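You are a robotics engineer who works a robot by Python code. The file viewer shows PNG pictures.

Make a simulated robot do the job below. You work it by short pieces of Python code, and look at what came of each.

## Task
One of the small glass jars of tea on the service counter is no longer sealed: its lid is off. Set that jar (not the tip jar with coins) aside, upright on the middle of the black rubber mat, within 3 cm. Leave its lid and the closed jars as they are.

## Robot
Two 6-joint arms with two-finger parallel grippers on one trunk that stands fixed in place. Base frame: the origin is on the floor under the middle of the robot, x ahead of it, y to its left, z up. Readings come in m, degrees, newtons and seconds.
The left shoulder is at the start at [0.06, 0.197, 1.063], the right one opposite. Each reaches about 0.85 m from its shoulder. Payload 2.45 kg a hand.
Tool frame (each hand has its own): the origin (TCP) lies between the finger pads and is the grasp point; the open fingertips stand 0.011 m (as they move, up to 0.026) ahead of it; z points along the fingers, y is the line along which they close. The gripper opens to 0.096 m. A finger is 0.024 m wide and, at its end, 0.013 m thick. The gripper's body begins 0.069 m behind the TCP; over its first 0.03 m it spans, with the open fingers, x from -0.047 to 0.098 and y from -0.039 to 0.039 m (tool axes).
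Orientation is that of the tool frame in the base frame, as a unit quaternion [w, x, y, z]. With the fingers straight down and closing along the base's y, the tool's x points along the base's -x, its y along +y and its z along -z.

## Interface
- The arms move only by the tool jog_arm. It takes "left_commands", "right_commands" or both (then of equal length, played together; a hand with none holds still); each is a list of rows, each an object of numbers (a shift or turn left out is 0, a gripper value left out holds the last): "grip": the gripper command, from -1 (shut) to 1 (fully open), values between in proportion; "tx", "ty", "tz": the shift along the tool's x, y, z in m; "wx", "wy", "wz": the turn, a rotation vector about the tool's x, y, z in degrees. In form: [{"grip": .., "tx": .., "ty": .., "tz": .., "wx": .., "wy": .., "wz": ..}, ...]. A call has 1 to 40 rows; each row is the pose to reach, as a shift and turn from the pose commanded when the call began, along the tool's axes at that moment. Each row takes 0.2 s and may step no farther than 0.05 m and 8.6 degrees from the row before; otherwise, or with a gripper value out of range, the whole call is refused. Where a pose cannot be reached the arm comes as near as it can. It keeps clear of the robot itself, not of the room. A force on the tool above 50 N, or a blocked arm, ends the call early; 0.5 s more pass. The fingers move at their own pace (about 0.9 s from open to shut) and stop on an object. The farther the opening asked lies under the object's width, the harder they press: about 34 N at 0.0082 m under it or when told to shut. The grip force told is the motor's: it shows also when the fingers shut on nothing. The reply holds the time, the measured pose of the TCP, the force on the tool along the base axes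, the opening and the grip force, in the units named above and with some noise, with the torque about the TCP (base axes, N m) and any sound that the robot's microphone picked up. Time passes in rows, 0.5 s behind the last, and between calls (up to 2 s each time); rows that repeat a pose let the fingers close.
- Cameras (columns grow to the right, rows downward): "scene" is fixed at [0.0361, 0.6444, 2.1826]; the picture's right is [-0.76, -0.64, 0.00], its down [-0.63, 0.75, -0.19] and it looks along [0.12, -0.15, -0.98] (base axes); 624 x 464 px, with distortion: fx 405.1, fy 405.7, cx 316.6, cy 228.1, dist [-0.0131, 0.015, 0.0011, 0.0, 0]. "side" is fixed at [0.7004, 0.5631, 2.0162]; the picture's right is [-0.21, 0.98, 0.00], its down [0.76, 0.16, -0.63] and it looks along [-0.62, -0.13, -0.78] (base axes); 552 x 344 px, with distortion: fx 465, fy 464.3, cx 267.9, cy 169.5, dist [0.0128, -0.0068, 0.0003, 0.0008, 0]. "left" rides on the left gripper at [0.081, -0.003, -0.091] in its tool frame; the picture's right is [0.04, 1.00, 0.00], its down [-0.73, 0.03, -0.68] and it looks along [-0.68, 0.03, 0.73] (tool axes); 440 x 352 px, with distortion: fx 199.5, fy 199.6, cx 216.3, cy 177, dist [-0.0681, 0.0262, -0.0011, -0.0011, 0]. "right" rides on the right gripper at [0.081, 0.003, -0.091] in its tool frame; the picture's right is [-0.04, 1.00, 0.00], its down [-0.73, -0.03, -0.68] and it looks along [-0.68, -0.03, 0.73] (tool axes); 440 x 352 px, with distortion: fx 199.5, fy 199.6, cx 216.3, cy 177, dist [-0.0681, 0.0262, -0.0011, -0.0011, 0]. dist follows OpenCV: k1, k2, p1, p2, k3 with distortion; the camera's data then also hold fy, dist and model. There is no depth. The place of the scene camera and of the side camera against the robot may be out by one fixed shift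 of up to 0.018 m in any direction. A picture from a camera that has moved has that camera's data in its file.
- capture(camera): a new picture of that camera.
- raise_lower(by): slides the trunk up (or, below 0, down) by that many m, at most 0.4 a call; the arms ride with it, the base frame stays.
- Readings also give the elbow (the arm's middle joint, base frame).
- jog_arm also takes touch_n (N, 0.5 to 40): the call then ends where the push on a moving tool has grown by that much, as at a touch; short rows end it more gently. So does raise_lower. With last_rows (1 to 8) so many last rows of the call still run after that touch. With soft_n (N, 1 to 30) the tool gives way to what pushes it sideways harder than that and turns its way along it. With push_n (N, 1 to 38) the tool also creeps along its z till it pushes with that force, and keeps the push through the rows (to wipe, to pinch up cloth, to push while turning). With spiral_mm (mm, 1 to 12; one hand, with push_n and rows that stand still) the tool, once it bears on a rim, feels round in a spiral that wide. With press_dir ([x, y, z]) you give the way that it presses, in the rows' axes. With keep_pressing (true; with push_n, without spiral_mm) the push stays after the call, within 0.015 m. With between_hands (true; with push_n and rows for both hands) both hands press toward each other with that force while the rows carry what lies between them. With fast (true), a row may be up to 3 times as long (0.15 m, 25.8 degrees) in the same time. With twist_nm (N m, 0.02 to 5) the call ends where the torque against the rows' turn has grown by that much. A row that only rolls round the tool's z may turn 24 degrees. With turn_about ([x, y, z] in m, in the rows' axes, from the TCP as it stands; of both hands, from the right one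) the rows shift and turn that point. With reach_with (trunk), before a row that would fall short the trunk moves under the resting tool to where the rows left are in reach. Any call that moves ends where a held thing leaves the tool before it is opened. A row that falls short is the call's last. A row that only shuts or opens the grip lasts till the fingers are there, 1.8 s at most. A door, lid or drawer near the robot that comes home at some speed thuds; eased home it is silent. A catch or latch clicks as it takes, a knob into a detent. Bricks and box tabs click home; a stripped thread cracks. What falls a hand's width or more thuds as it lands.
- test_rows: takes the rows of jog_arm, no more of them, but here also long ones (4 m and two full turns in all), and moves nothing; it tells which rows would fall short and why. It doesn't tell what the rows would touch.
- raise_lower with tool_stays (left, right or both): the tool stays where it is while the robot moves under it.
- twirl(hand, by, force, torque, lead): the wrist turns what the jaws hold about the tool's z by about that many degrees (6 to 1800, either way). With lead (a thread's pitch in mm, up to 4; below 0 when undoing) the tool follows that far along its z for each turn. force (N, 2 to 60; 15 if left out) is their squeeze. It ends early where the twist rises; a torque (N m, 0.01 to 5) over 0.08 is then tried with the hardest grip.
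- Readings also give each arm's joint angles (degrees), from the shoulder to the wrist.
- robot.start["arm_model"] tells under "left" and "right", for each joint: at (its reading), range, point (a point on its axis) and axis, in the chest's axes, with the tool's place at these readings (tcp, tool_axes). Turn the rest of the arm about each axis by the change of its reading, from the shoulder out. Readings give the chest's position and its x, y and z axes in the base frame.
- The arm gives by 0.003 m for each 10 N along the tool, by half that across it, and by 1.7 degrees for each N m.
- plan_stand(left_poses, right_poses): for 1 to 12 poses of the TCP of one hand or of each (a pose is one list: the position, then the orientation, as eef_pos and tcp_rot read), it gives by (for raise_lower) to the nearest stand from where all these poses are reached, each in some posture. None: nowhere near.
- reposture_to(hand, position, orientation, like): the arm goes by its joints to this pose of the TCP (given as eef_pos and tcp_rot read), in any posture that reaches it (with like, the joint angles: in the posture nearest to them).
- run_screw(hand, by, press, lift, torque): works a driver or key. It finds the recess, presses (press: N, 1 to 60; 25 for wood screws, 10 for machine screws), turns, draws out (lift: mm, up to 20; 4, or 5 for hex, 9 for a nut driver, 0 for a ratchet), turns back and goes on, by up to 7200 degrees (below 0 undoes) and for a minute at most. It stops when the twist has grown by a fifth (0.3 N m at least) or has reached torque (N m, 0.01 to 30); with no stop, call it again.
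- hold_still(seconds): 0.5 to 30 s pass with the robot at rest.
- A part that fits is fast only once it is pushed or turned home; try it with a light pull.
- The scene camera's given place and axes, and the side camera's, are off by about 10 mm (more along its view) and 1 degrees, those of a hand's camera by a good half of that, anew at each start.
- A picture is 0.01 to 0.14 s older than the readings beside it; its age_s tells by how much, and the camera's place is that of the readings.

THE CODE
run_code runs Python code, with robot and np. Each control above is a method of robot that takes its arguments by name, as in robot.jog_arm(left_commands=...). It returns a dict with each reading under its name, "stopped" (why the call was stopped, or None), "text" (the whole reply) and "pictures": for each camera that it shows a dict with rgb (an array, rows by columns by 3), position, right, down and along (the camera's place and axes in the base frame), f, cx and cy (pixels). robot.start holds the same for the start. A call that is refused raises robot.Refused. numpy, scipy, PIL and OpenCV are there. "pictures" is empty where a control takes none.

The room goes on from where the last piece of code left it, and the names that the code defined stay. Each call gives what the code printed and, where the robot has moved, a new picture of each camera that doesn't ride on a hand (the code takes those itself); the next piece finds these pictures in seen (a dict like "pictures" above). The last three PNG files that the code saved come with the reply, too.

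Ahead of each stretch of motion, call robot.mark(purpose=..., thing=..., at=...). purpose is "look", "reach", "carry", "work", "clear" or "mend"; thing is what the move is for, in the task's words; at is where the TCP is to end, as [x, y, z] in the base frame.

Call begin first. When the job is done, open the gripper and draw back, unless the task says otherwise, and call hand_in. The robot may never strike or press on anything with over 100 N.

Request:
begin()

```text
The code runs in /workdir/runs/start0.
t: 0.0
left_eef_pos: [0.2973, 0.3231, 1.2987]
left_tcp_rot: [0.001, 0.0, 1.0, 0.0]
left_ft_force: [0.7, -0.7, 0.6]
left_wrist_torque: [0.01, 0.0, -0.01]
left_gripper_width: 0.0962
left_grasp_force: 0.1
left_joint angles: [-9.4, -8.4, 0.0, 76.8, -21.7, 113.3, 1.0]
left_elbow: [0.0466, 0.316, 1.3795]
right_eef_pos: [0.3006, 0.0412, 1.2992]
right_tcp_rot: [0.001, -0.001, 1.0, -0.001]
right_ft_force: [-0.2, 0.1, -0.7]
right_wrist_torque: [-0.01, 0.0, 0.01]
right_gripper_width: 0.0959
right_grasp_force: 0.0
right_joint angles: [-57.8, 24.1, 0.0, 61.4, -11.3, 111.3, 55.2]
right_elbow: [0.1496, -0.1638, 1.3844]
trunk travel left (down, up): [-0.538, 0.052]
chest position: [0.0006, -0.0002, 1.0621]
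chest axes: [[1.0, -0.0002, -0.0003], [0.0002, 1.0, 0.0], [0.0003, 0.0, 1.0]]
at 0 s; pictures: scene, side
```

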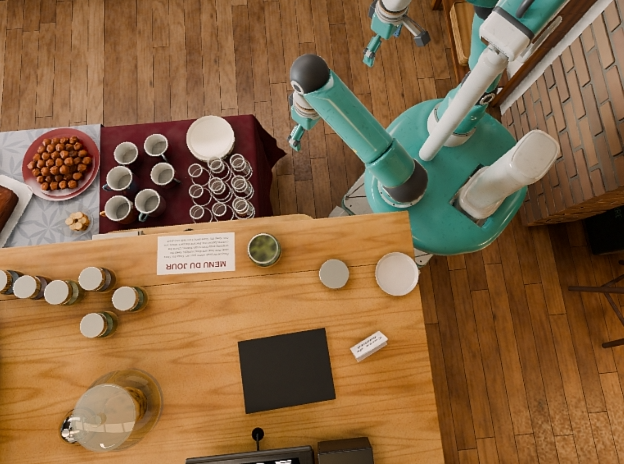

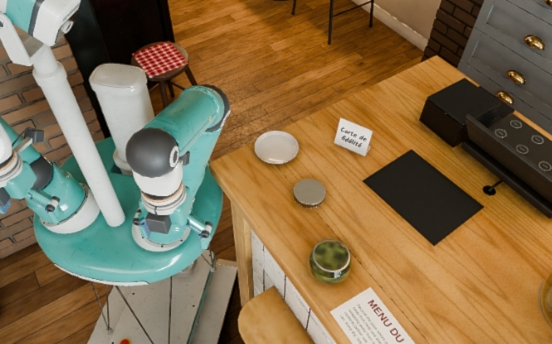

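```python
import cv2, json
from PIL import Image
S=robot.start
print(S.keys())
print(json.dumps(S['arm_model'],default=lambda o:np.array(o).tolist()))
P={c:robot.capture(camera=c)['pictures'][c] for c in ['scene','side','left','right']}
for c,p in P.items():
    print(c,{k:v for k,v in p.items() if k!='rgb'})
def up(p,name,box=None,s=3):
    im=Image.fromarray(np.array(p['rgb']).astype(np.uint8))
    if box: im=im.crop(box)
    im=im.resize((im.width*s,im.height*s),Image.BICUBIC); im.save(name)
up(P['scene'],'scene.png',s=2);up(P['side'],'side.png',s=3);up(P['left'],'left.png',s=2)
```

```text
dict_keys(['stopped', 'text', 't', 'left_eef_pos', 'left_tcp_rot', 'left_ft_force', 'left_wrist_torque', 'left_gripper_width', 'left_grasp_force', 'left_joint angles', 'left_elbow', 'right_eef_pos', 'right_tcp_rot', 'right_ft_force', 'right_wrist_torque', 'right_gripper_width', 'right_grasp_force', 'right_joint angles', 'right_elbow', 'trunk travel left (down, up)', 'chest position', 'chest axes', 'pictures', 'arm_model'])
{"left": {"at": [-9.36, -8.36, 0.0, 76.76, -21.68, 113.31, 0.95], "range": [[-129.0, 129.0], [-84.0, 118.0], [0.0, 0.0], [2.0, 147.0], [-164.0, 164.0], [-115.0, 115.0], [-172.0, 172.0]], "point": [[0.0597, 0.1429, -0.147], [0.0597, 0.1972, 0.0015], [0.0453, 0.2335, 0.094], [0.0462, 0.3146, 0.3168], [0.117, 0.3264, 0.3833], [0.295, 0.3234, 0.4605], [0.2951, 0.3234, 0.3905]], "axis": [[-0.0003, 0.3429, 0.9394], [0.1627, 0.9269, -0.3383], [0.0, 0.0, 0.0], [0.1627, 0.9269, -0.3383], [-0.9173, 0.0158, -0.3978], [0.0169, 0.9999, 0.0007], [-0.0024, -0.0007, 1.0]], "slides": [false, false, false, false, false, false, false], "tcp": [0.2955, 0.3235, 0.2389], "tool_axes": [[-1.0, 0.0003, -0.0024], [0.0003, 1.0, 0.0007], [0.0024, 0.0007, -1.0]]}, "right": {"at": [-57.78, 24.12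, 0.0, 61.37, -11.3, 111.28, 55.24], "range": [[-129.0, 129.0], [-84.0, 118.0], [0.0, 0.0], [2.0, 147.0], [-164.0, 164.0], [-115.0, 115.0], [-172.0, 172.0]], "point": [[0.0597, -0.143, -0.147], [0.0597, -0.1972, 0.0015], [0.0815, -0.196, 0.0995], [0.1498, -0.1626, 0.324], [0.1968, -0.1071, 0.3896], [0.2999, 0.0413, 0.46], [0.2999, 0.0413, 0.39]], "axis": [[0.0003, 0.3429, -0.9394], [-0.846, 0.5009, 0.1826], [0.0, 0.0, 0.0], [-0.846, 0.5009, 0.1826], [0.5315, 0.7653, 0.3632], [-0.8214, 0.5704, 0.0], [0.0002, 0.0002, -1.0]], "slides": [false, false, false, false, false, false, false], "tcp": [0.2999, 0.0414, 0.2384], "tool_axes": [[-1.0, 0.0003, -0.0002], [0.0003, 1.0, 0.0002], [0.0002, 0.0002, -1.0]]}}
scene {'position': array([0.0361, 0.6444, 2.1826]), 'right': array([-0.7648, -0.6443,  0.    ]), 'down': array([-0.6323,  0.7505, -0.192 ]), 'along': array([ 0.1237, -0.1468, -0.9814]), 'f': 405.1, 'cx': 316.6, 'cy': 228.1, 'fy': 405.7, 'dist': array([-0.0131,  0.015 ,  0.0011,  0.    ,  0.    ]), 'model': 'radial', 'age_s': 0.09}
side {'position': array([0.7004, 0.5631, 2.0162]), 'right': array([-0.2096,  0.9778,  0.    ]), 'down': array([ 0.7599,  0.1629, -0.6293]), 'along': array([-0.6153, -0.1319, -0.7771]), 'f': 465.0, 'cx': 267.9, 'cy': 169.5, 'fy': 464.3, 'dist': array([ 0.0128, -0.0068,  0.0003,  0.0008,  0.    ]), 'model': 'radial', 'age_s': 0.075}
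left {'position': array([0.2138, 0.3184, 1.3898]), 'right': array([-0.0402,  0.9992, -0.0012]), 'down': array([0.7317, 0.0303, 0.6809]), 'along': array([ 0.6805,  0.0265, -0.7323]), 'f': 199.5, 'cx': 216.3, 'cy': 177.0, 'fy': 199.6, 'dist': array([-0.0681,  0.0262, -0.0011, -0.0011,  0.    ]), 'model': 'radial', 'age_s': 0.039}
right {'position': array([0.2209, 0.0435, 1.3886]), 'right': array([ 0.0399,  0.9992, -0.0019]), 'down': array([ 0.7343, -0.028 ,  0.6783]), 'along': array([ 0.6776, -0.0283, -0.7348]), 'f': 199.5, 'cx': 216.3, 'cy': 177.0, 'fy': 199.6, 'dist': array([-0.0681,  0.0262, -0.0011, -0.0011,  0.    ]), 'model': 'radial', 'age_s': 0.043}
at 0 s; pictures: scene.png, side.png, left.png
```

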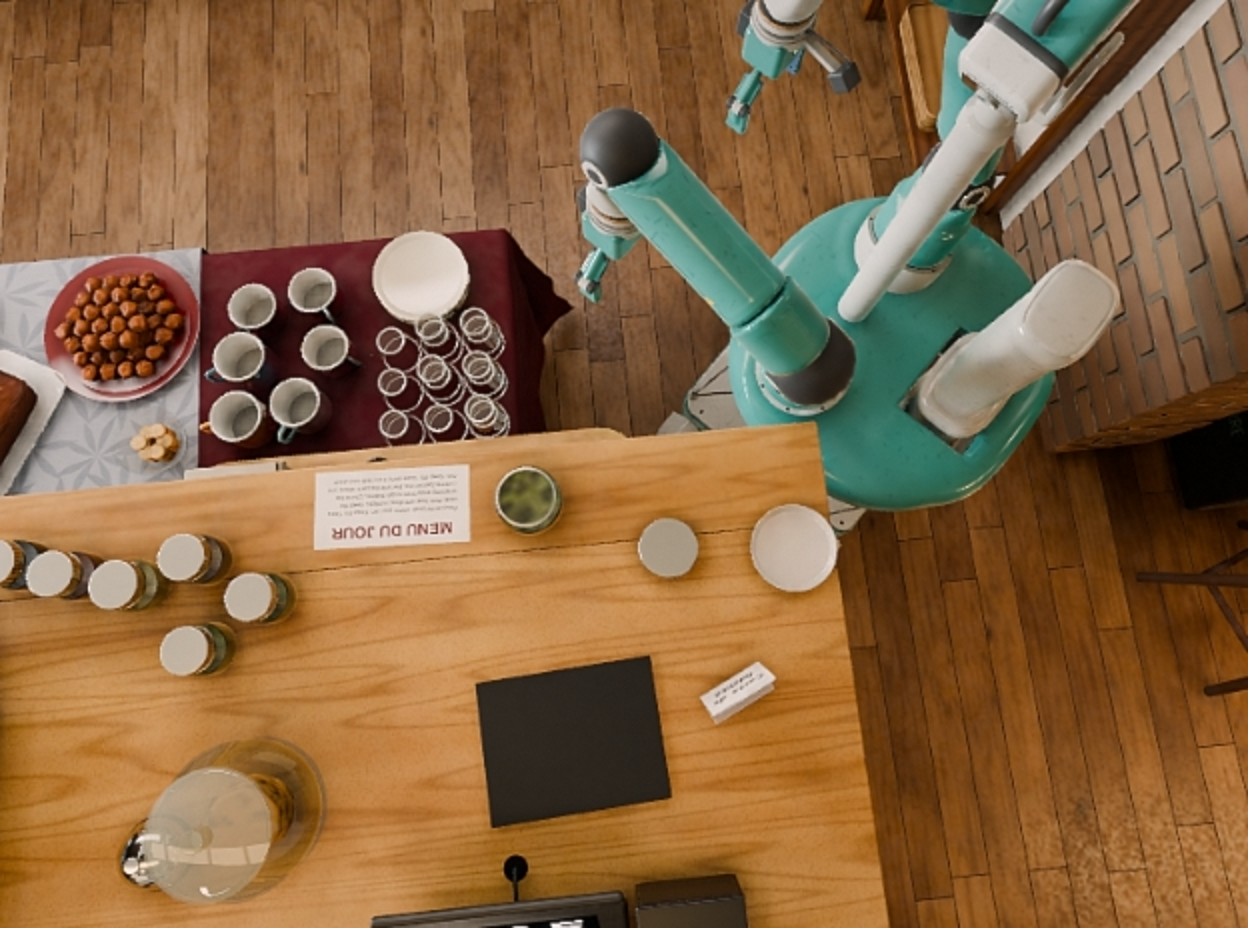

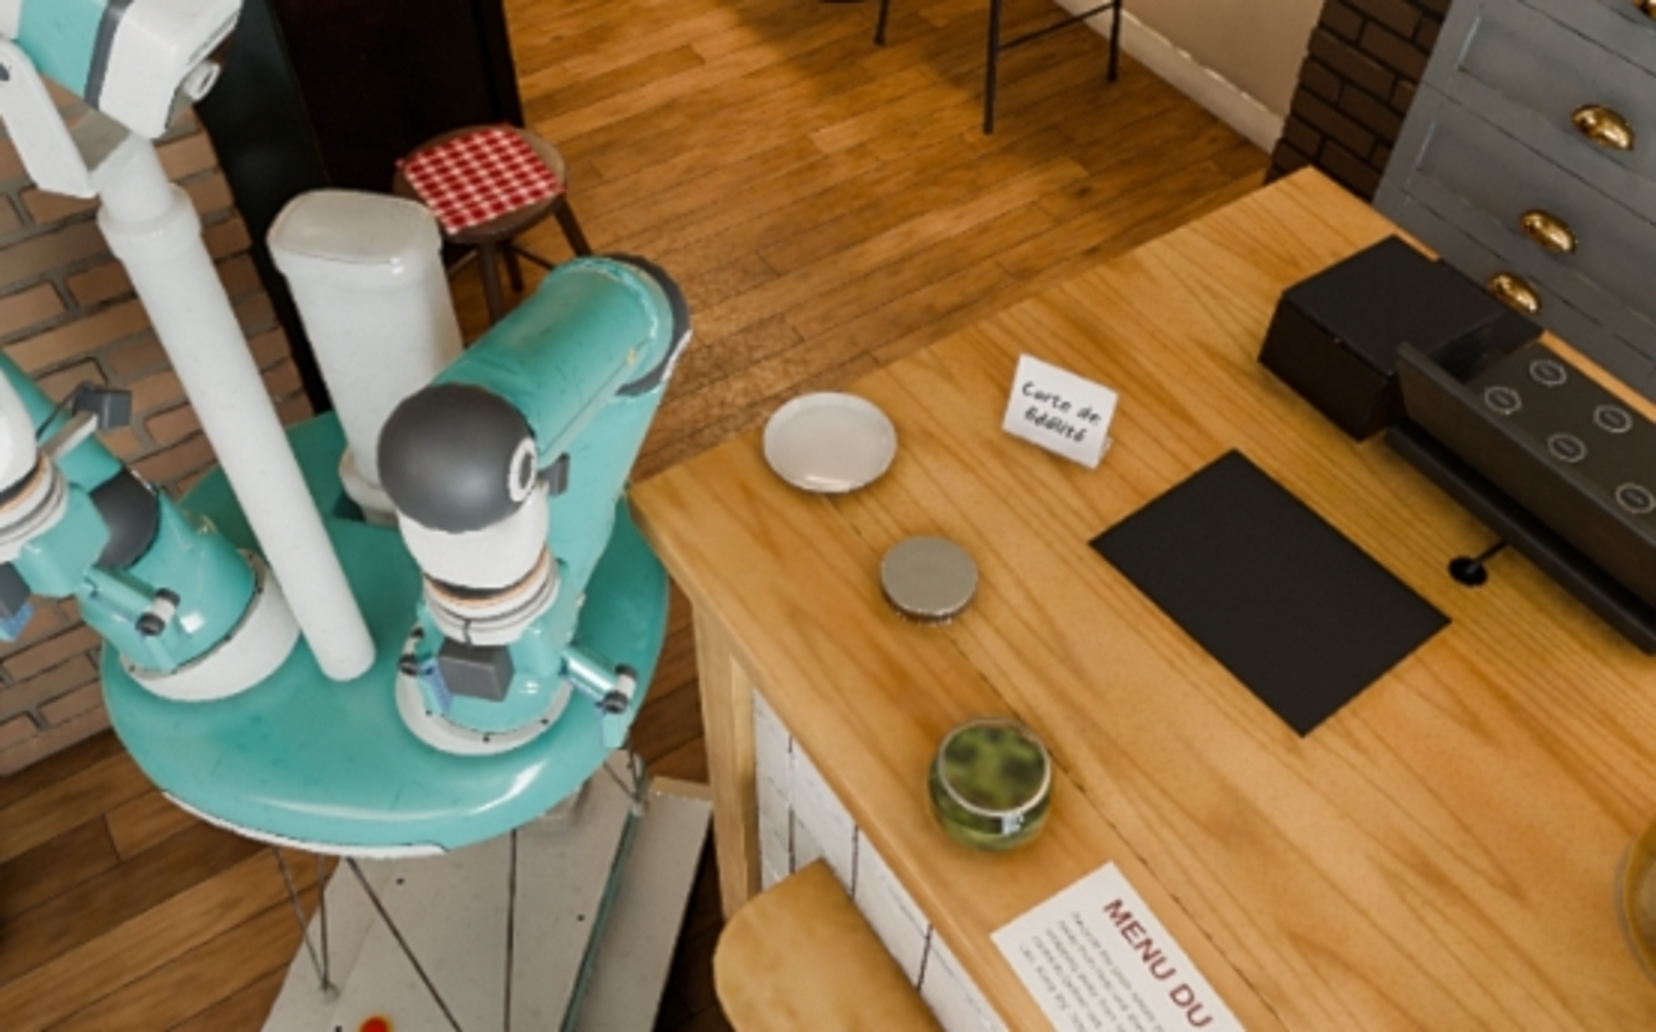

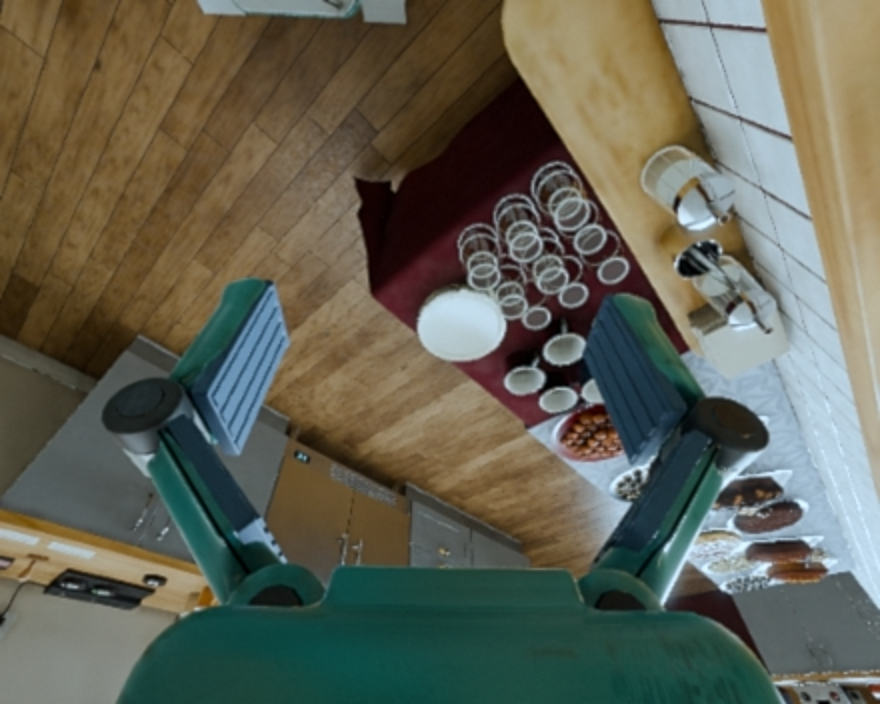

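```python
def avg(c,n=8):
    ps=[robot.capture(camera=c)['pictures'][c] for i in range(n)]
    p=dict(ps[-1]); p['rgb']=np.mean([np.array(q['rgb'],float) for q in ps],0); return p
A={c:avg(c) for c in ['scene','side']}
up(A['scene'],'a.png',box=(235,220,365,310),s=10)
up(A['side'],'b.png',box=(280,170,380,295),s=8)
up(A['scene'],'c.png',box=(0,240,180,464),s=5)
```

```text
at 0 s; pictures: a.png, b.png, c.png
```

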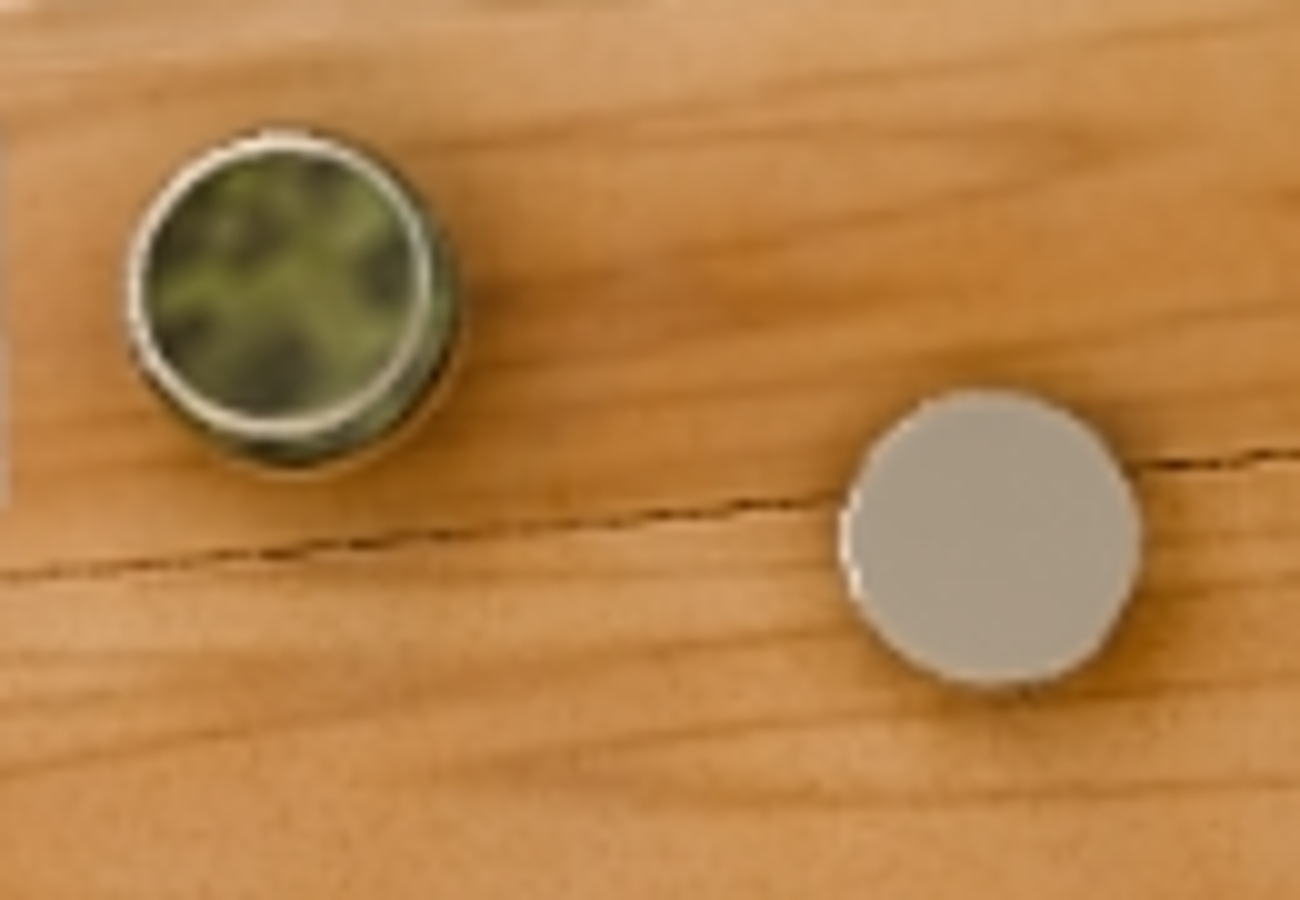

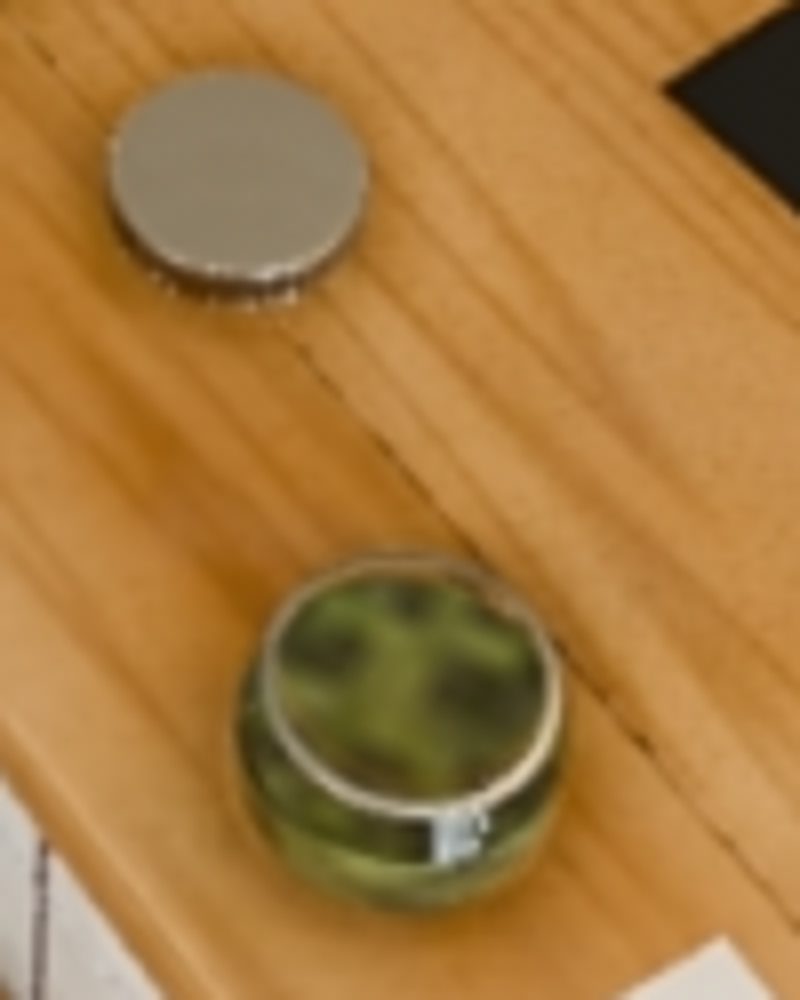

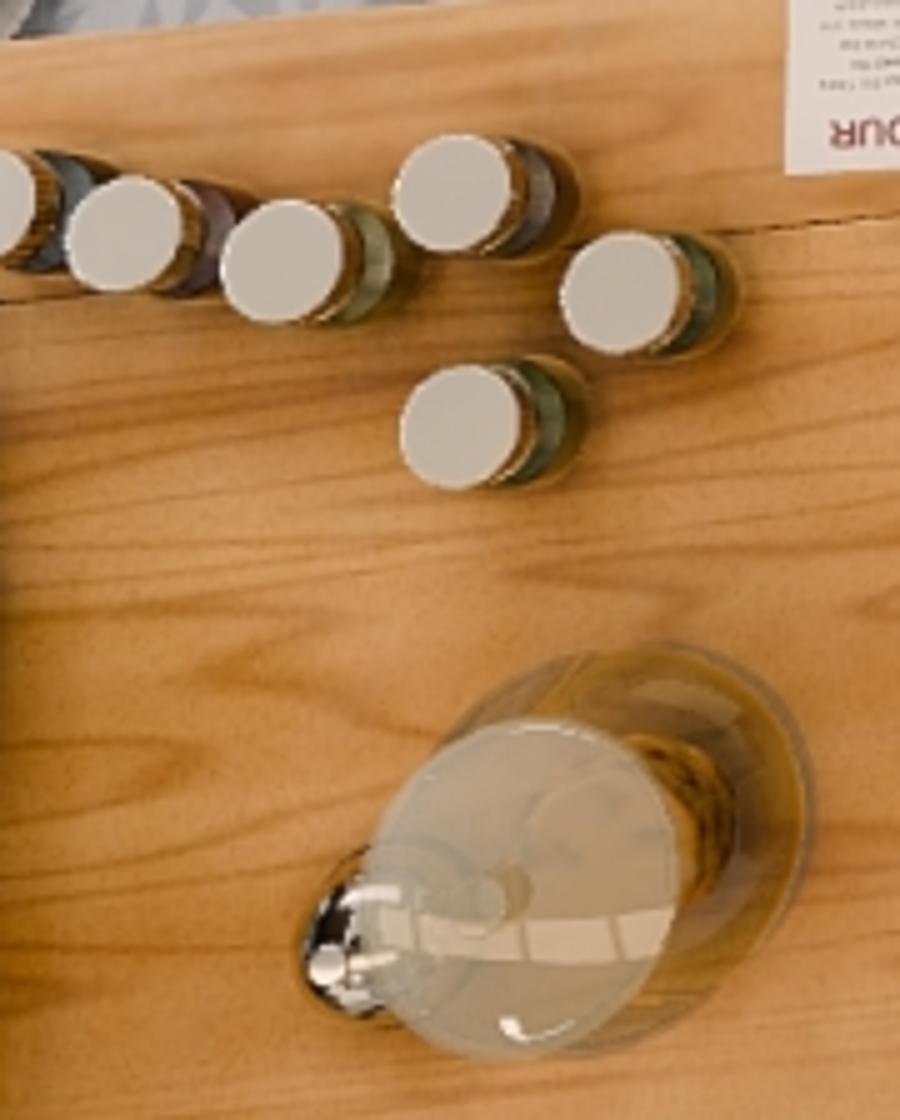

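```python
from scipy.spatial.transform import Rotation as Rot, Slerp
from scipy.optimize import least_squares
def Kd(p): return np.array([[p['f'],0,p['cx']],[0,p.get('fy',p['f']),p['cy']],[0,0,1.]]),np.array(p['dist'],float)
def Rc(p): return np.array([p['right'],p['down'],p['along']],float).T
def ray(p,uv):
    K,d=Kd(p); x=cv2.undistortPoints(np.array([[uv]],float),K,d)[0,0]
    v=Rc(p)@np.array([x[0],x[1],1]); return np.array(p['position'],float),v/np.linalg.norm(v)
def proj(p,X):
    K,d=Kd(p); X=np.atleast_2d(X); c=(X-np.array(p['position']))@Rc(p)
    return cv2.projectPoints(c,np.zeros(3),np.zeros(3),K,d)[0][:,0]
def onz(p,uv,z):
    o,v=ray(p,uv); return o+v*(z-o[2])/v[2]
def tri(*obs):
    M=np.zeros((3,3));b=np.zeros(3);rs=[]
    for p,uv in obs:
        o,v=ray(p,uv);Q=np.eye(3)-np.outer(v,v);M+=Q;b+=Q@o;rs.append((o,Q))
    X=np.linalg.solve(M,b); return X,[np.linalg.norm(Q@(X-o)) for o,Q in rs]
def px(u,v,s,box=(0,0)): return (u/s+box[0]-.5,v/s+box[1]-.5)
np.set_printoptions(precision=4,suppress=True)
sc,sd=A['scene'],A['side']
pairs={'rim':(px(281,284,10,(235,220)),px(412,685,8,(280,170))),
'lid':(px(991,538,10,(235,220)),px(239,174,8,(280,170))),
'm1':(px(476,683,2),px(1303,738,3)),'m2':(px(650,656,2),px(1089,544,3)),'m3':(px(671,797,2),px(1235,448,3)),'m4':(px(492,827,2),px(1452,622,3)),
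'corner':(px(816,421,2),px(630,487,3)),'menu1':(px(469,464,2),px(991,935,3)),'menu2':(px(470,541,2),px(1112,861,3)),'hole':(px(515,868,2),px(1467,571,3))}
T={}
for k,(a,b) in pairs.items():
    T[k],e=tri((sc,a),(sd,b)); print(k,T[k],np.array(e))
print(np.mean([T[k] for k in ['m1','m2','m3','m4']],0))
z=T['rim'][2]
print('rim dia',np.linalg.norm(onz(sc,px(128,284,10,(235,220)),z)-onz(sc,px(433,284,10,(235,220)),z)), np.linalg.norm(onz(sd,px(262,685,8,(280,170)),z)-onz(sd,px(562,685,8,(280,170)),z)))
print('body dia',np.linalg.norm(onz(sd,px(232,750,8,(280,170)),z-.025)-onz(sd,px(574,735,8,(280,170)),z-.025)))
z=T['lid'][2]
print('lid dia',np.linalg.norm(onz(sc,px(840,538,10,(235,220)),z)-onz(sc,px(1142,538,10,(235,220)),z)))
up(P['right'],'right.png',s=2)
```

```text
rim [0.2316 0.6058 1.183 ] [0.0142 0.0142]
lid [0.0572 0.5371 1.1469] [0.014 0.014]
m1 [0.1326 0.8209 1.1333] [0.014 0.014]
m2 [-0.0122  0.6558  1.1318] [0.0137 0.0137]
m3 [-0.1387  0.767   1.1352] [0.0138 0.0138]
m4 [0.0045 0.9331 1.1333] [0.014 0.014]
corner [0.0148 0.2819 1.1383] [0.0129 0.0129]
menu1 [0.3272 0.6206 1.1355] [0.0142 0.0142]
menu2 [0.2579 0.6942 1.1343] [0.0145 0.0145]
hole [-0.0472  0.9482  1.1349] [0.0146 0.0146]
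[-0.0034  0.7942  1.1334]
rim dia 0.07601064213392862 0.07511104411333236
body dia 0.08770897149483331
lid dia 0.07699663313785389
at 0 s; pictures: right.png
```

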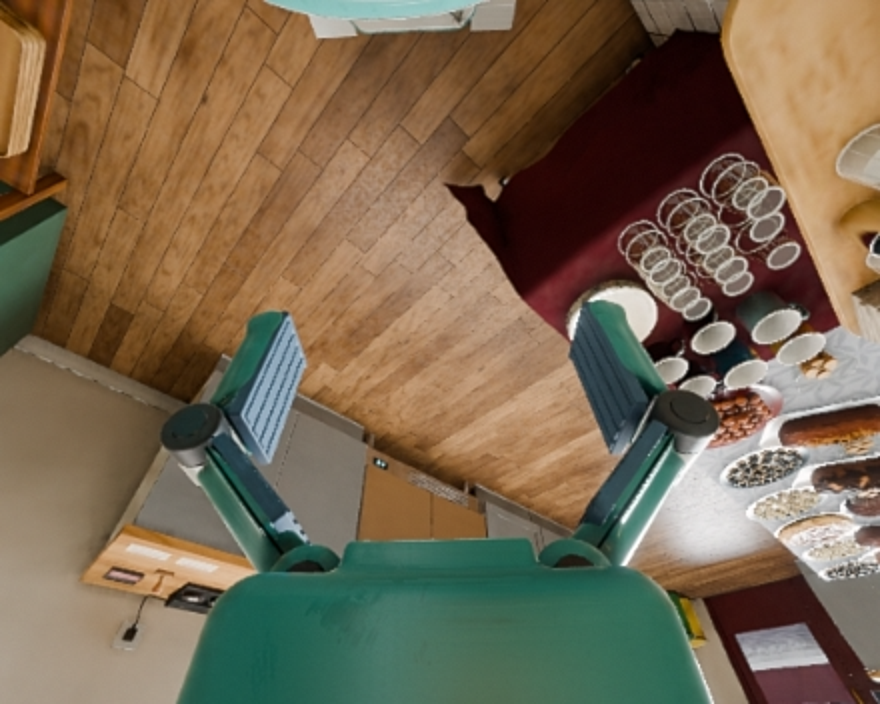

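```python
from PIL import ImageDraw
AM=S['arm_model']
def fk(q,chest,hand='left'):
    m=AM[hand]; R=np.eye(3); t=np.zeros(3); pts=[];axs=[]
    for i in range(7):
        p=np.array(m['point'][i]);a=np.array(m['axis'][i])
        pts.append(R@p+t+chest);axs.append(R@a)
        if np.linalg.norm(a)>.5:
            Ri=Rot.from_rotvec(a/np.linalg.norm(a)*np.radians(q[i]-m['at'][i])).as_matrix()
            t=R@(p-Ri@p)+t; R=R@Ri
    return R@np.array(m['tcp'])+t+chest, R@np.array(m['tool_axes']).T, np.array(pts), np.array(axs)
def Rq(q): return Rot.from_quat([q[1],q[2],q[3],q[0]]).as_matrix()
chest0=np.array(S['chest position'])
def overlay(p,pts,name,box=None,s=3,lines=[]):
    im=Image.fromarray(np.array(p['rgb']).astype(np.uint8))
    if box: im=im.crop(box)
    else: box=(0,0)
    im=im.resize((im.width*s,im.height*s),Image.BICUBIC); d=ImageDraw.Draw(im)
    f=lambda uv:((uv[0]-box[0]+.5)*s,(uv[1]-box[1]+.5)*s)
    if len(pts):
      for uv in proj(p,np.array(pts)):
        x,y=f(uv); d.ellipse([x-3,y-3,x+3,y+3],fill='red')
    for L in lines:
        d.line([f(uv) for uv in proj(p,np.array(L))],fill='magenta',width=1)
    im.save(name)
pts=[];lines=[]
for h in ['left','right']:
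    tcp,R,J,ax=fk(S[h+'_joint angles'],chest0,h)
    pts+=list(J)+[tcp]+[tcp+R@np.array([0,s*.048,.011]) for s in (-1,1)]
    lines.append(list(J)+[tcp])
overlay(sc,pts,'a.png',box=(270,0,530,280),s=5,lines=lines)
overlay(sd,pts,'b.png',box=(0,60,280,300),s=5,lines=lines)
A['left']=avg('left');A['right']=avg('right')
tcp,R,J,ax=fk(S['left_joint angles'],chest0)
overlay(A['left'],[tcp]+[tcp+R@np.array([x,s*.048,.011]) for s in (-1,1) for x in (-.012,.012)],'c.png',s=3)
print(A['left']['position'],tcp)
```

```text
[0.2138 0.3184 1.3898] [0.2959 0.3232 1.301 ]
at 0 s; pictures: a.png, b.png, c.png
```

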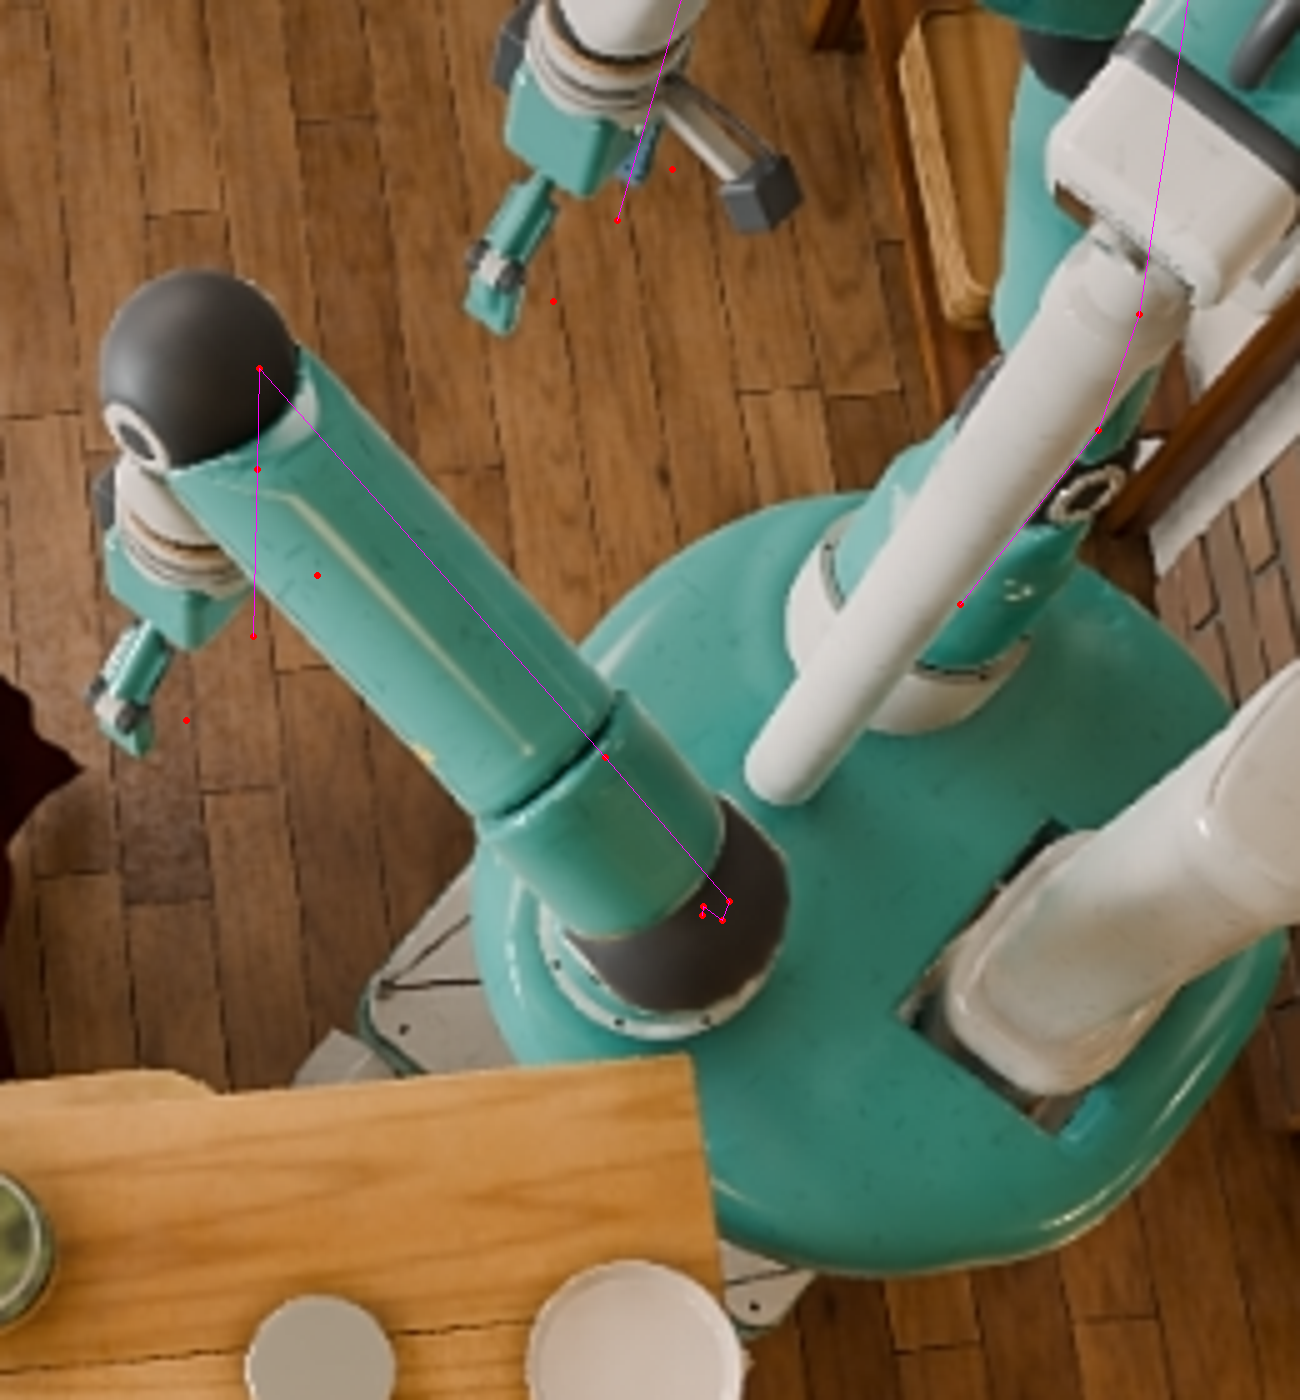

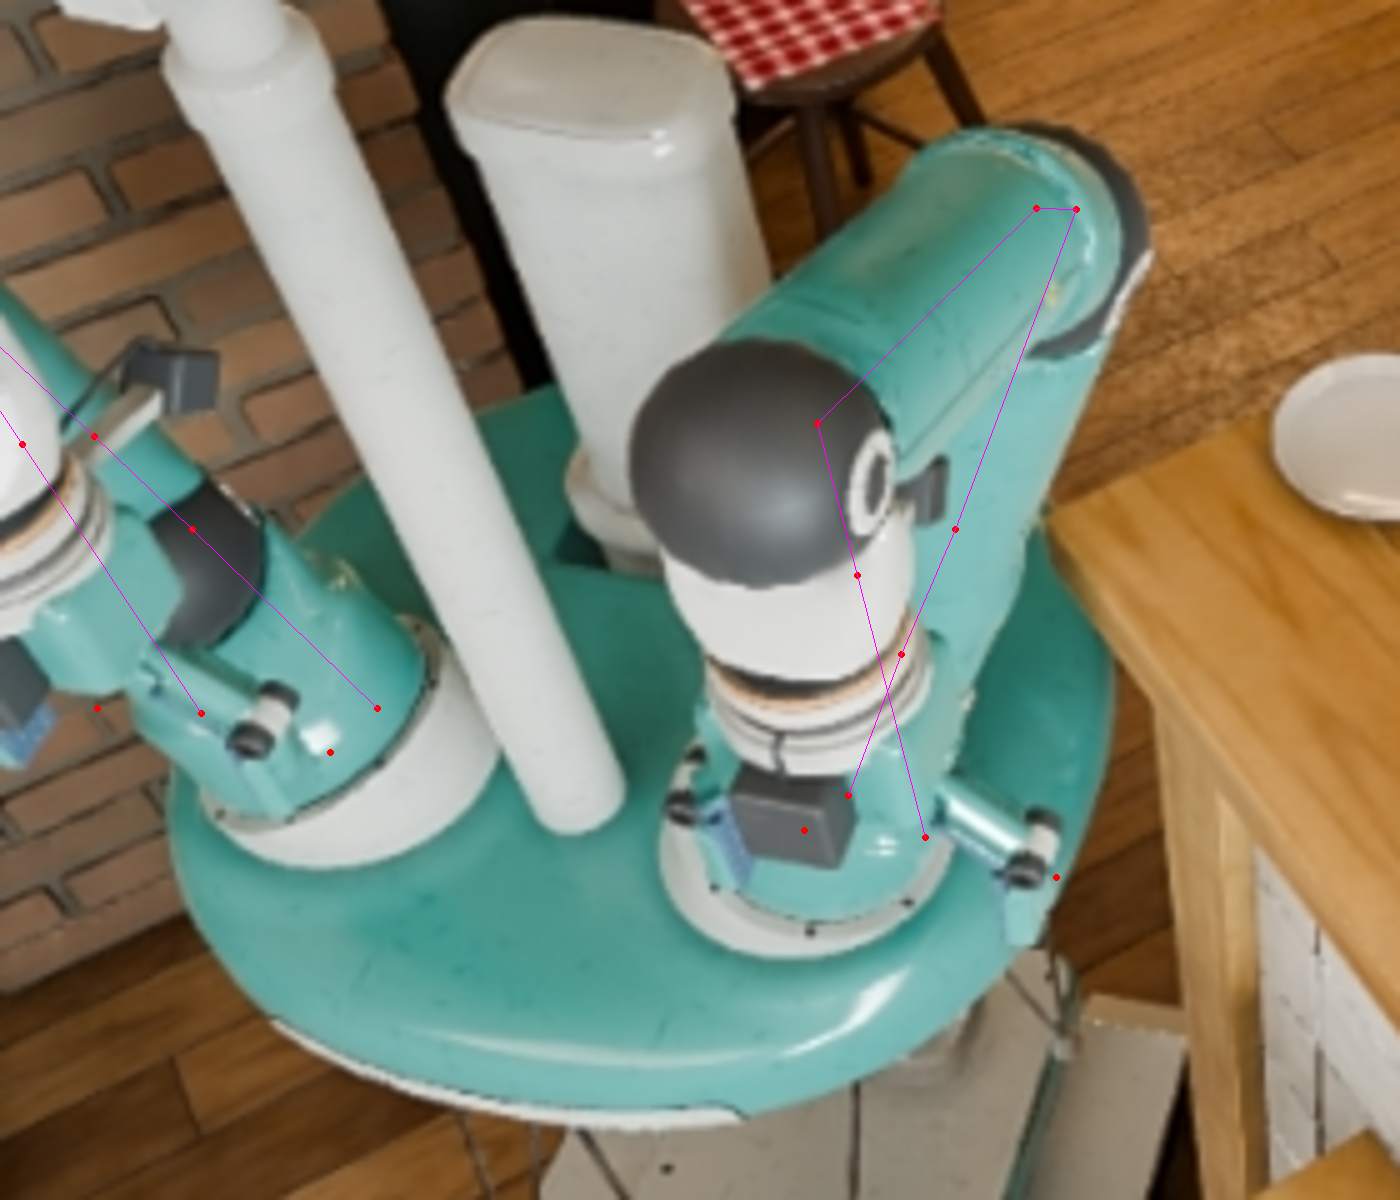

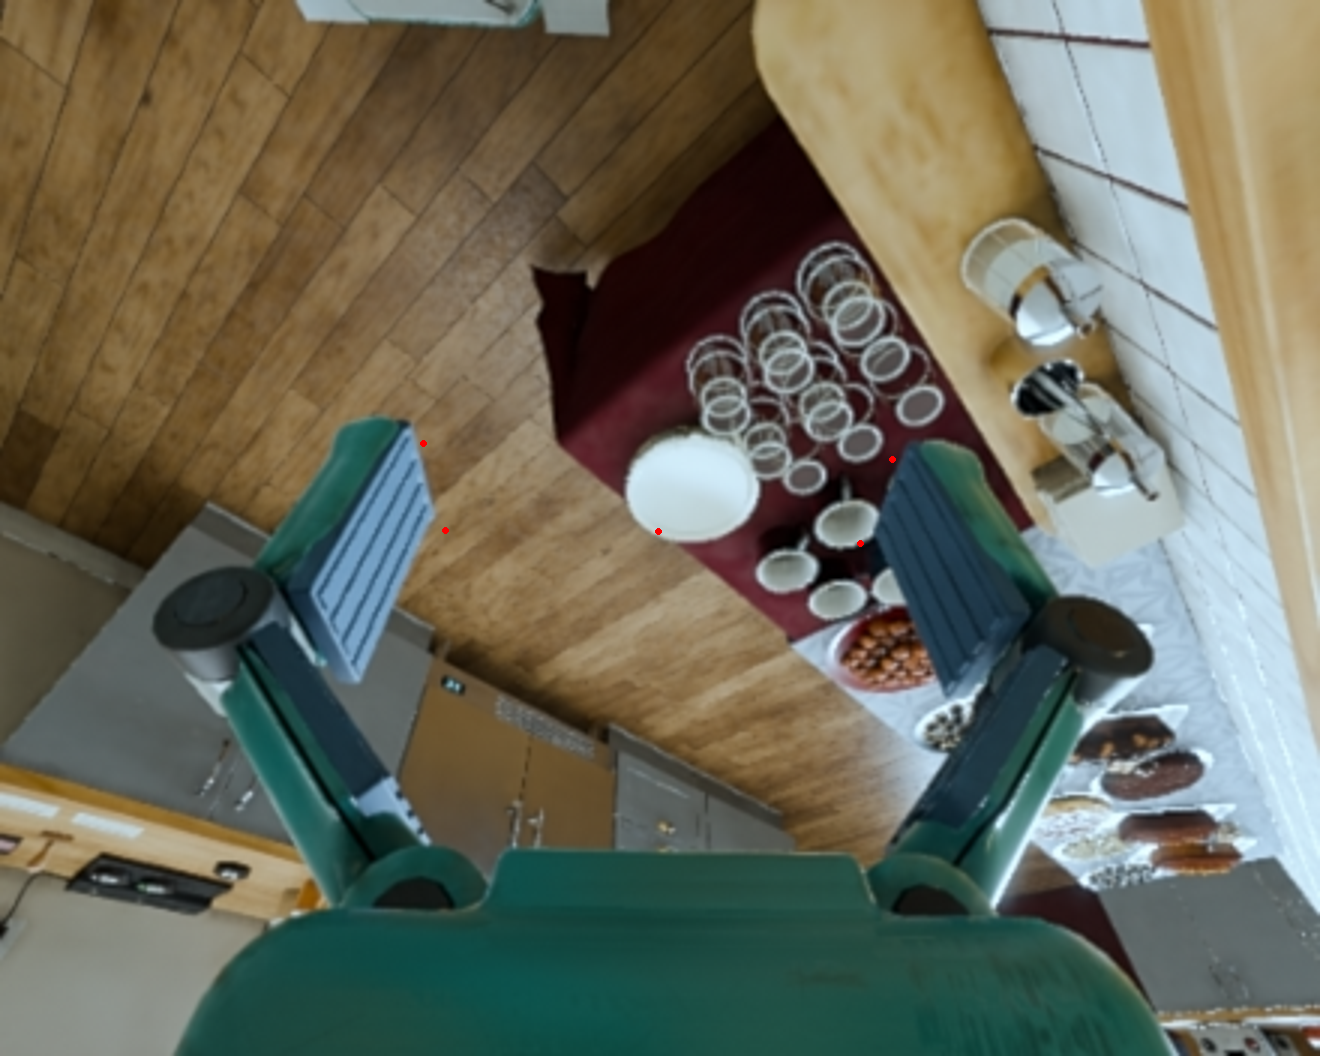

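```python
tl,Rl,Jl,_=fk(S['left_joint angles'],chest0,'left'); tr,Rr,Jr,_=fk(S['right_joint angles'],chest0,'right')
tl=np.array(S['left_eef_pos']);tr=np.array(S['right_eef_pos'])
a5=lambda u,v:px(u,v,5,(270,0)); b5=lambda u,v:px(u,v,5,(0,60))
known=[('scene',Jl[5],a5(199,369),1),('scene',tl+Rl@[0,.052,.011],a5(135,745),2),('scene',tr+Rr@[0,.052,.011],a5(492,325),2),('scene',Jl[3],a5(682,908),2),
('side',Jl[5],b5(762,463),1),('side',tl+Rl@[0,.048,.011],b5(1007,928),2),('side',tl+Rl@[0,-.048,.011],b5(748,872),2),('side',tr+Rr@[0,.048,.011],b5(272,798),2.5),('side',tr+Rr@[0,-.048,.011],b5(40,745),2.5),
('left',tl+Rl@[.012,-.048,.011],px(412,423,3),1.5),('left',tl+Rl@[-.012,-.048,.011],px(436,515,3),1.5),('left',tl+Rl@[.012,.048,.011],px(912,443,3),1.5),('left',tl+Rl@[-.012,.048,.011],px(872,532,3),1.5),
('right',tr+Rr@[.012,-.048,.011],px(290,312,2),1.5),('right',tr+Rr@[-.012,-.048,.011],px(305,362,2),1.5),('right',tr+Rr@[.012,.048,.011],px(582,302,2),1.5),('right',tr+Rr@[-.012,.048,.011],px(570,352,2),1.5)]
free={k:[('scene',a,.7),('side',b,.7)] for k,(a,b) in pairs.items()}
free['corner']=[(c,u,2) for c,u,_ in free['corner']]
free.update({'plates':[('scene',px(420,275,2),1),('left',px(692,490,3),1)],
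'tc':[('scene',px(505,229,2),1),('left',px(558,441,3),1)],
'tip':[('scene',px(572,307,2),1),('left',px(532,266,3),1),('right',px(444,184,2),1)],
'junc':[('scene',px(202,250,2),1.5),('left',px(790,642,3),1.5)],
'cA':[('scene',px(312,289,2),1),('left',px(787,570,3),1)],
'cB':[('scene',px(252,306,2),1),('left',px(838,599,3),1)],
'cC':[('scene',px(325,347,2),1),('left',px(846,523,3),1),('right',px(713,338,2),1)],
'cD':[('scene',px(239,356,2),1),('right',px(745,375,2),1)],
'cE':[('scene',px(295,401,2),1),('right',px(777,326,2),1)],
'cF':[('scene',px(236,416,2),1),('right',px(801,349,2),1)]})
cams=['scene','side','left','right']
def adj(p,d,sh=0):
    q=dict(p);R=Rc(p);q['position']=np.array(p['position'])+R@d[:3]+sh;R2=R@Rot.from_rotvec(d[3:]).as_matrix()
    q['right'],q['down'],q['along']=R2.T;return q
keys=list(free)
X0=np.array([tri(*[(A[c],u) for c,u,_ in free[k]])[0] for k in keys])
def unpack(x):
    return {c:adj(A[c],x[6*i:6*i+6],x[24:27] if i<2 else 0) for i,c in enumerate(cams)},x[27:].reshape(-1,3)
def res(x):
    C,X=unpack(x);r=[]
    for i in range(4):
        s=1 if i<2 else .6
        r+=list(x[6*i:6*i+6]/(s*np.array([.007,.007,.012,.012,.012,.012])))
    r+=list(x[24:27]/.009)
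    for c,Y,u,s in known: r+=list((proj(C[c],Y)[0]-u)/s)
    for k,Y in zip(keys,X):
        for c,u,s in free[k]: r+=list((proj(C[c],Y)[0]-u)/s)
    return np.array(r)
sol=least_squares(res,np.r_[np.zeros(27),X0.ravel()],loss='soft_l1')
C,X=unpack(sol.x);T=dict(zip(keys,X));print(sol.x[:24].reshape(4,6),sol.x[24:27],sol.cost)
print(np.round(sol.fun,1))
for k in keys:print(k,T[k])
mat=np.mean([T[k] for k in ['m1','m2','m3','m4']],0);print(mat)
```

```text
[[ 0.0046 -0.0021  0.0015  0.0062  0.0085  0.0091]
 [ 0.0049 -0.0012  0.0034  0.0053  0.0106 -0.0001]
 [-0.0006  0.002   0.0097 -0.0022  0.0001 -0.0044]
 [ 0.0003 -0.0023 -0.0091 -0.001   0.0002  0.0005]] [-0.0097 -0.0008 -0.0005] 8.344620088442426
[ 0.7 -0.3  0.1  0.5  0.7  0.8  0.7 -0.2  0.3  0.4  0.9 -0.  -0.1  0.5
  1.3 -0.3  0.  -0.6  0.1 -0.5 -1.3 -0.1  0.   0.1 -1.1 -0.1 -0.1  0.4
  0.7 -0.3 -1.3  0.4 -1.1 -0.3 -0.6  0.  -0.   0.3 -0.3  0.6  0.5  0.1
 -0.4 -0.4  0.3  0.  -0.2  0.2  0.4 -0.6 -0.2  0.4  0.1 -0.5 -0.6  0.7
  0.2  0.3 -0.5 -0.3  1.   0.1 -0.1  0.1  0.   0.1 -0.1  0.1  0.  -0.1
  0.1 -0.2 -0.  -0.1  0.1 -0.1 -0.   0.  -0.   0.   0.  -0.1  0.1 -0.1
 -0.  -0.1  0.1 -0.2 -0.1 -0.2  0.2 -0.2 -0.   0.  -0.   0.   0.   0.3
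 -0.2  0.3  0.   0.   0.1 -0.1  0.1 -0.   0.1 -0.1  0.1  0.1  0.4 -0.2
  0.2  0.   0.2  0.  -0.2  0.3 -0.2 -0.  -0.   0.  -0.  -0.  -0.1  0.
 -0.1 -0.  -0.1  0.1 -0.  -0.  -0.1 -0.1 -0.2  0.1 -0.3  0.2  0.3 -0.1
  0.3 -0.  -0.1  0.  -0.1]
rim [0.2171 0.6035 1.1944]
lid [0.0439 0.5373 1.1598]
m1 [0.1221 0.8161 1.1483]
m2 [-0.0228  0.6549  1.1467]
m3 [-0.1457  0.7653  1.1519]
m4 [-0.0026  0.9272  1.1498]
corner [-0.0013  0.2851  1.1498]
menu1 [0.3117 0.6174 1.1477]
menu2 [0.2441 0.6904 1.1476]
hole [-0.0535  0.9426  1.1515]
plates [0.741  0.3953 0.7393]
tc [0.7012 0.2072 0.691 ]
tip [ 0.716   0.0589 -0.0303]
junc [1.127  0.6214 0.7011]
cA [0.8616 0.5481 0.7701]
cB [0.9236 0.6425 0.7703]
cC [0.7668 0.6139 0.7665]
cD [0.8669 0.7253 0.7821]
cE [0.7281 0.722  0.7821]
cF [0.7899 0.8078 0.7843]
[-0.0122  0.7909  1.1492]
at 0 s; pictures: none, as the robot has not moved
```

```python
ZC=1.147
def Rtool(az,tilt):
    R0=np.diag([-1.,1,-1])
    return Rot.from_euler('z',az,degrees=True).as_matrix()@Rot.from_euler('y',-tilt,degrees=True).as_matrix()@R0
idx=[0,1,3,4,5,6]
rng=np.array(AM['left']['range'])[idx]
def ik(p,R,chest,q0):
    def f(x):
        q=np.zeros(7);q[idx]=x;t,Rr_,_,_=fk(q,chest)
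        return np.r_[(t-p),.2*Rot.from_matrix(Rr_@R.T).as_rotvec()]
    s=least_squares(f,np.clip(np.array(q0)[idx],rng[:,0]+.01,rng[:,1]-.01),bounds=(rng[:,0],rng[:,1]))
    q=np.zeros(7);q[idx]=s.x;return q,np.linalg.norm(s.fun)
c0=onz(C['scene'],px(816,421,2),ZC);e1=onz(C['scene'],px(0,495,2),ZC)-c0;e2=onz(C['scene'],px(888,927,2),ZC)-c0
e1/=np.linalg.norm(e1);e2/=np.linalg.norm(e2);print(c0,e1,e2,e1@e2)
def dcounter(p):
    d=p-c0;return np.linalg.norm([min(d@e1,0),min(d@e2,0),max(d[2],0)])
def clear(q,chest):
    _,_,J,_=fk(q,chest);return min(dcounter(J[1]+(J[3]-J[1])*s) for s in np.linspace(0,1,40))
q0=np.array(S['left_joint angles']);print('now',clear(q0,chest0))
pj=np.array([.217,.6035,ZC+.026]);pm=np.array([mat[0],mat[1],ZC+.029])
for dz in (0,.05):
  ch=chest0+[0,0,dz]
  for tilt in (20,25,30,35):
    for nm,p,azs in (('jar',pj,(45,65,85)),('mat',pm,(85,100,115))):
      for az in azs:
        q,e=ik(p,Rtool(az,tilt),ch,[70,10,0,60,0,90,0]);print(dz,tilt,nm,az,np.round(q),round(e,4),round(clear(q,ch),3))
```

```text
[-0.0014  0.2832  1.147 ] [0.7089 0.7053 0.    ] [-0.7059  0.7083  0.    ] -0.0008522545554433942
now 0.076831812754731
0 20 jar 45 [ 65. -11.   0.  91.  -1.  63. -23.] 0.0 0.084
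0 20 jar 65 [ 59. -12.   0.  93. -13.  62.   7.] 0.0 0.083
0 20 jar 85 [ 53. -10.   0.  92. -23.  65.  35.] 0.0 0.082
0 20 mat 85 [102.  24.   0.  33.   9.  84. -15.] 0.0 0.02
0 20 mat 100 [99. 23.  0. 35.  2. 83.  2.] 0.0 0.024
0 20 mat 115 [96. 24.  0. 31. -5. 86. 19.] 0.0 0.021
0 25 jar 45 [ 67. -14.   0.  96.   3.  57. -26.] 0.0 0.086
0 25 jar 65 [ 59. -15.   0.  98. -14.  55.   8.] 0.0 0.085
0 25 jar 85 [ 52. -13.   0.  97. -28.  60.  39.] 0.0 0.082
0 25 mat 85 [103.  17.   0.  48.  11.  72. -17.] 0.0 0.036
0 25 mat 100 [99. 16.  0. 49.  2. 70.  2.] 0.0 0.039
0 25 mat 115 [95. 17.  0. 46. -7. 73. 21.] 0.0 0.038
0 30 jar 45 [ 69. -16.   0. 101.   8.  50. -31.] 0.0 0.089
0 30 jar 65 [ 59. -18.   0. 103. -15.  48.   9.] 0.0 0.087
0 30 jar 85 [ 50. -15.   0. 102. -34.  55.  45.] 0.0 0.083
0 30 mat 85 [103.  12.   0.  58.  14.  62. -20.] 0.0 0.046
0 30 mat 100 [99. 11.  0. 59.  2. 60.  2.] 0.0 0.05
0 30 mat 115 [ 94.  12.   0.  56. -10.  63.  24.] 0.0 0.048
0 35 jar 45 [ 71. -19.   0. 105.  14.  44. -37.] 0.0 0.092
0 35 jar 65 [ 59. -20.   0. 108. -16.  40.  10.] 0.0 0.089
0 35 jar 85 [ 48. -17.   0. 107. -41.  51.  51.] 0.0 0.083
0 35 mat 85 [104.   8.   0.  66.  18.  53. -23.] 0.0 0.054
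0 35 mat 100 [98.  7.  0. 68.  2. 50.  2.] 0.0 0.057
0 35 mat 115 [ 93.   9.   0.  65. -14.  54.  27.] 0.0 0.056
0.05 20 jar 45 [ 67. -10.   0. 100.   0.  53. -24.] 0.0 0.095
0.05 20 jar 65 [ 61. -11.   0. 102. -13.  52.   7.] 0.0 0.095
0.05 20 jar 85 [ 56.  -9.   0. 101. -24.  56.  37.] 0.0 0.094
0.05 20 mat 85 [101.  19.   0.  51.   9.  70. -17.] 0.0 0.061
0.05 20 mat 100 [99. 19.  0. 52.  2. 69.  2.] 0.0 0.063
0.05 20 mat 115 [96. 20.  0. 50. -5. 71. 21.] 0.0 0.062
0.05 25 jar 45 [ 69. -13.   0. 104.   5.  47. -29.] 0.0 0.096
0.05 25 jar 65 [ 61. -13.   0. 106. -14.  45.   8.] 0.0 0.096
0.05 25 jar 85 [ 54. -12.   0. 106. -30.  50.  42.] 0.0 0.094
0.05 25 mat 85 [102.  15.   0.  61.  12.  61. -19.] 0.0 0.068
0.05 25 mat 100 [98. 14.  0. 62.  2. 59.  2.] 0.0 0.07
0.05 25 mat 115 [95. 15.  0. 60. -8. 62. 23.] 0.0 0.069
0.05 30 jar 45 [ 71. -15.   0. 109.  11.  41. -35.] 0.0 0.097
0.05 30 jar 65 [ 61. -16.   0. 111. -15.  38.   9.] 0.0 0.097
0.05 30 jar 85 [ 53. -14.   0. 110. -37.  46.  49.] 0.0 0.095
0.05 30 mat 85 [103.  11.   0.  69.  15.  52. -22.] 0.0 0.073
0.05 30 mat 100 [98. 11.  0. 70.  2. 50.  2.] 0.0 0.075
0.05 30 mat 115 [ 94.  12.   0.  67. -12.  53.  26.] 0.0 0.074
0.05 35 jar 45 [ 73. -17.   0. 113.  19.  35. -43.] 0.0 0.099
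0.05 35 jar 65 [ 62. -18.   0. 116. -18.  30.  11.] 0.0 0.098
0.05 35 jar 85 [ 51. -16.   0. 115. -46.  41.  58.] 0.0 0.095
0.05 35 mat 85 [103.   9.   0.  76.  20.  44. -27.] 0.0 0.077
0.05 35 mat 100 [98.  8.  0. 77.  1. 41.  3.] 0.0 0.079
0.05 35 mat 115 [ 93.   9.   0.  74. -17.  45.  31.] 0.0 0.078
at 0 s; pictures: none, as the robot has not moved
```

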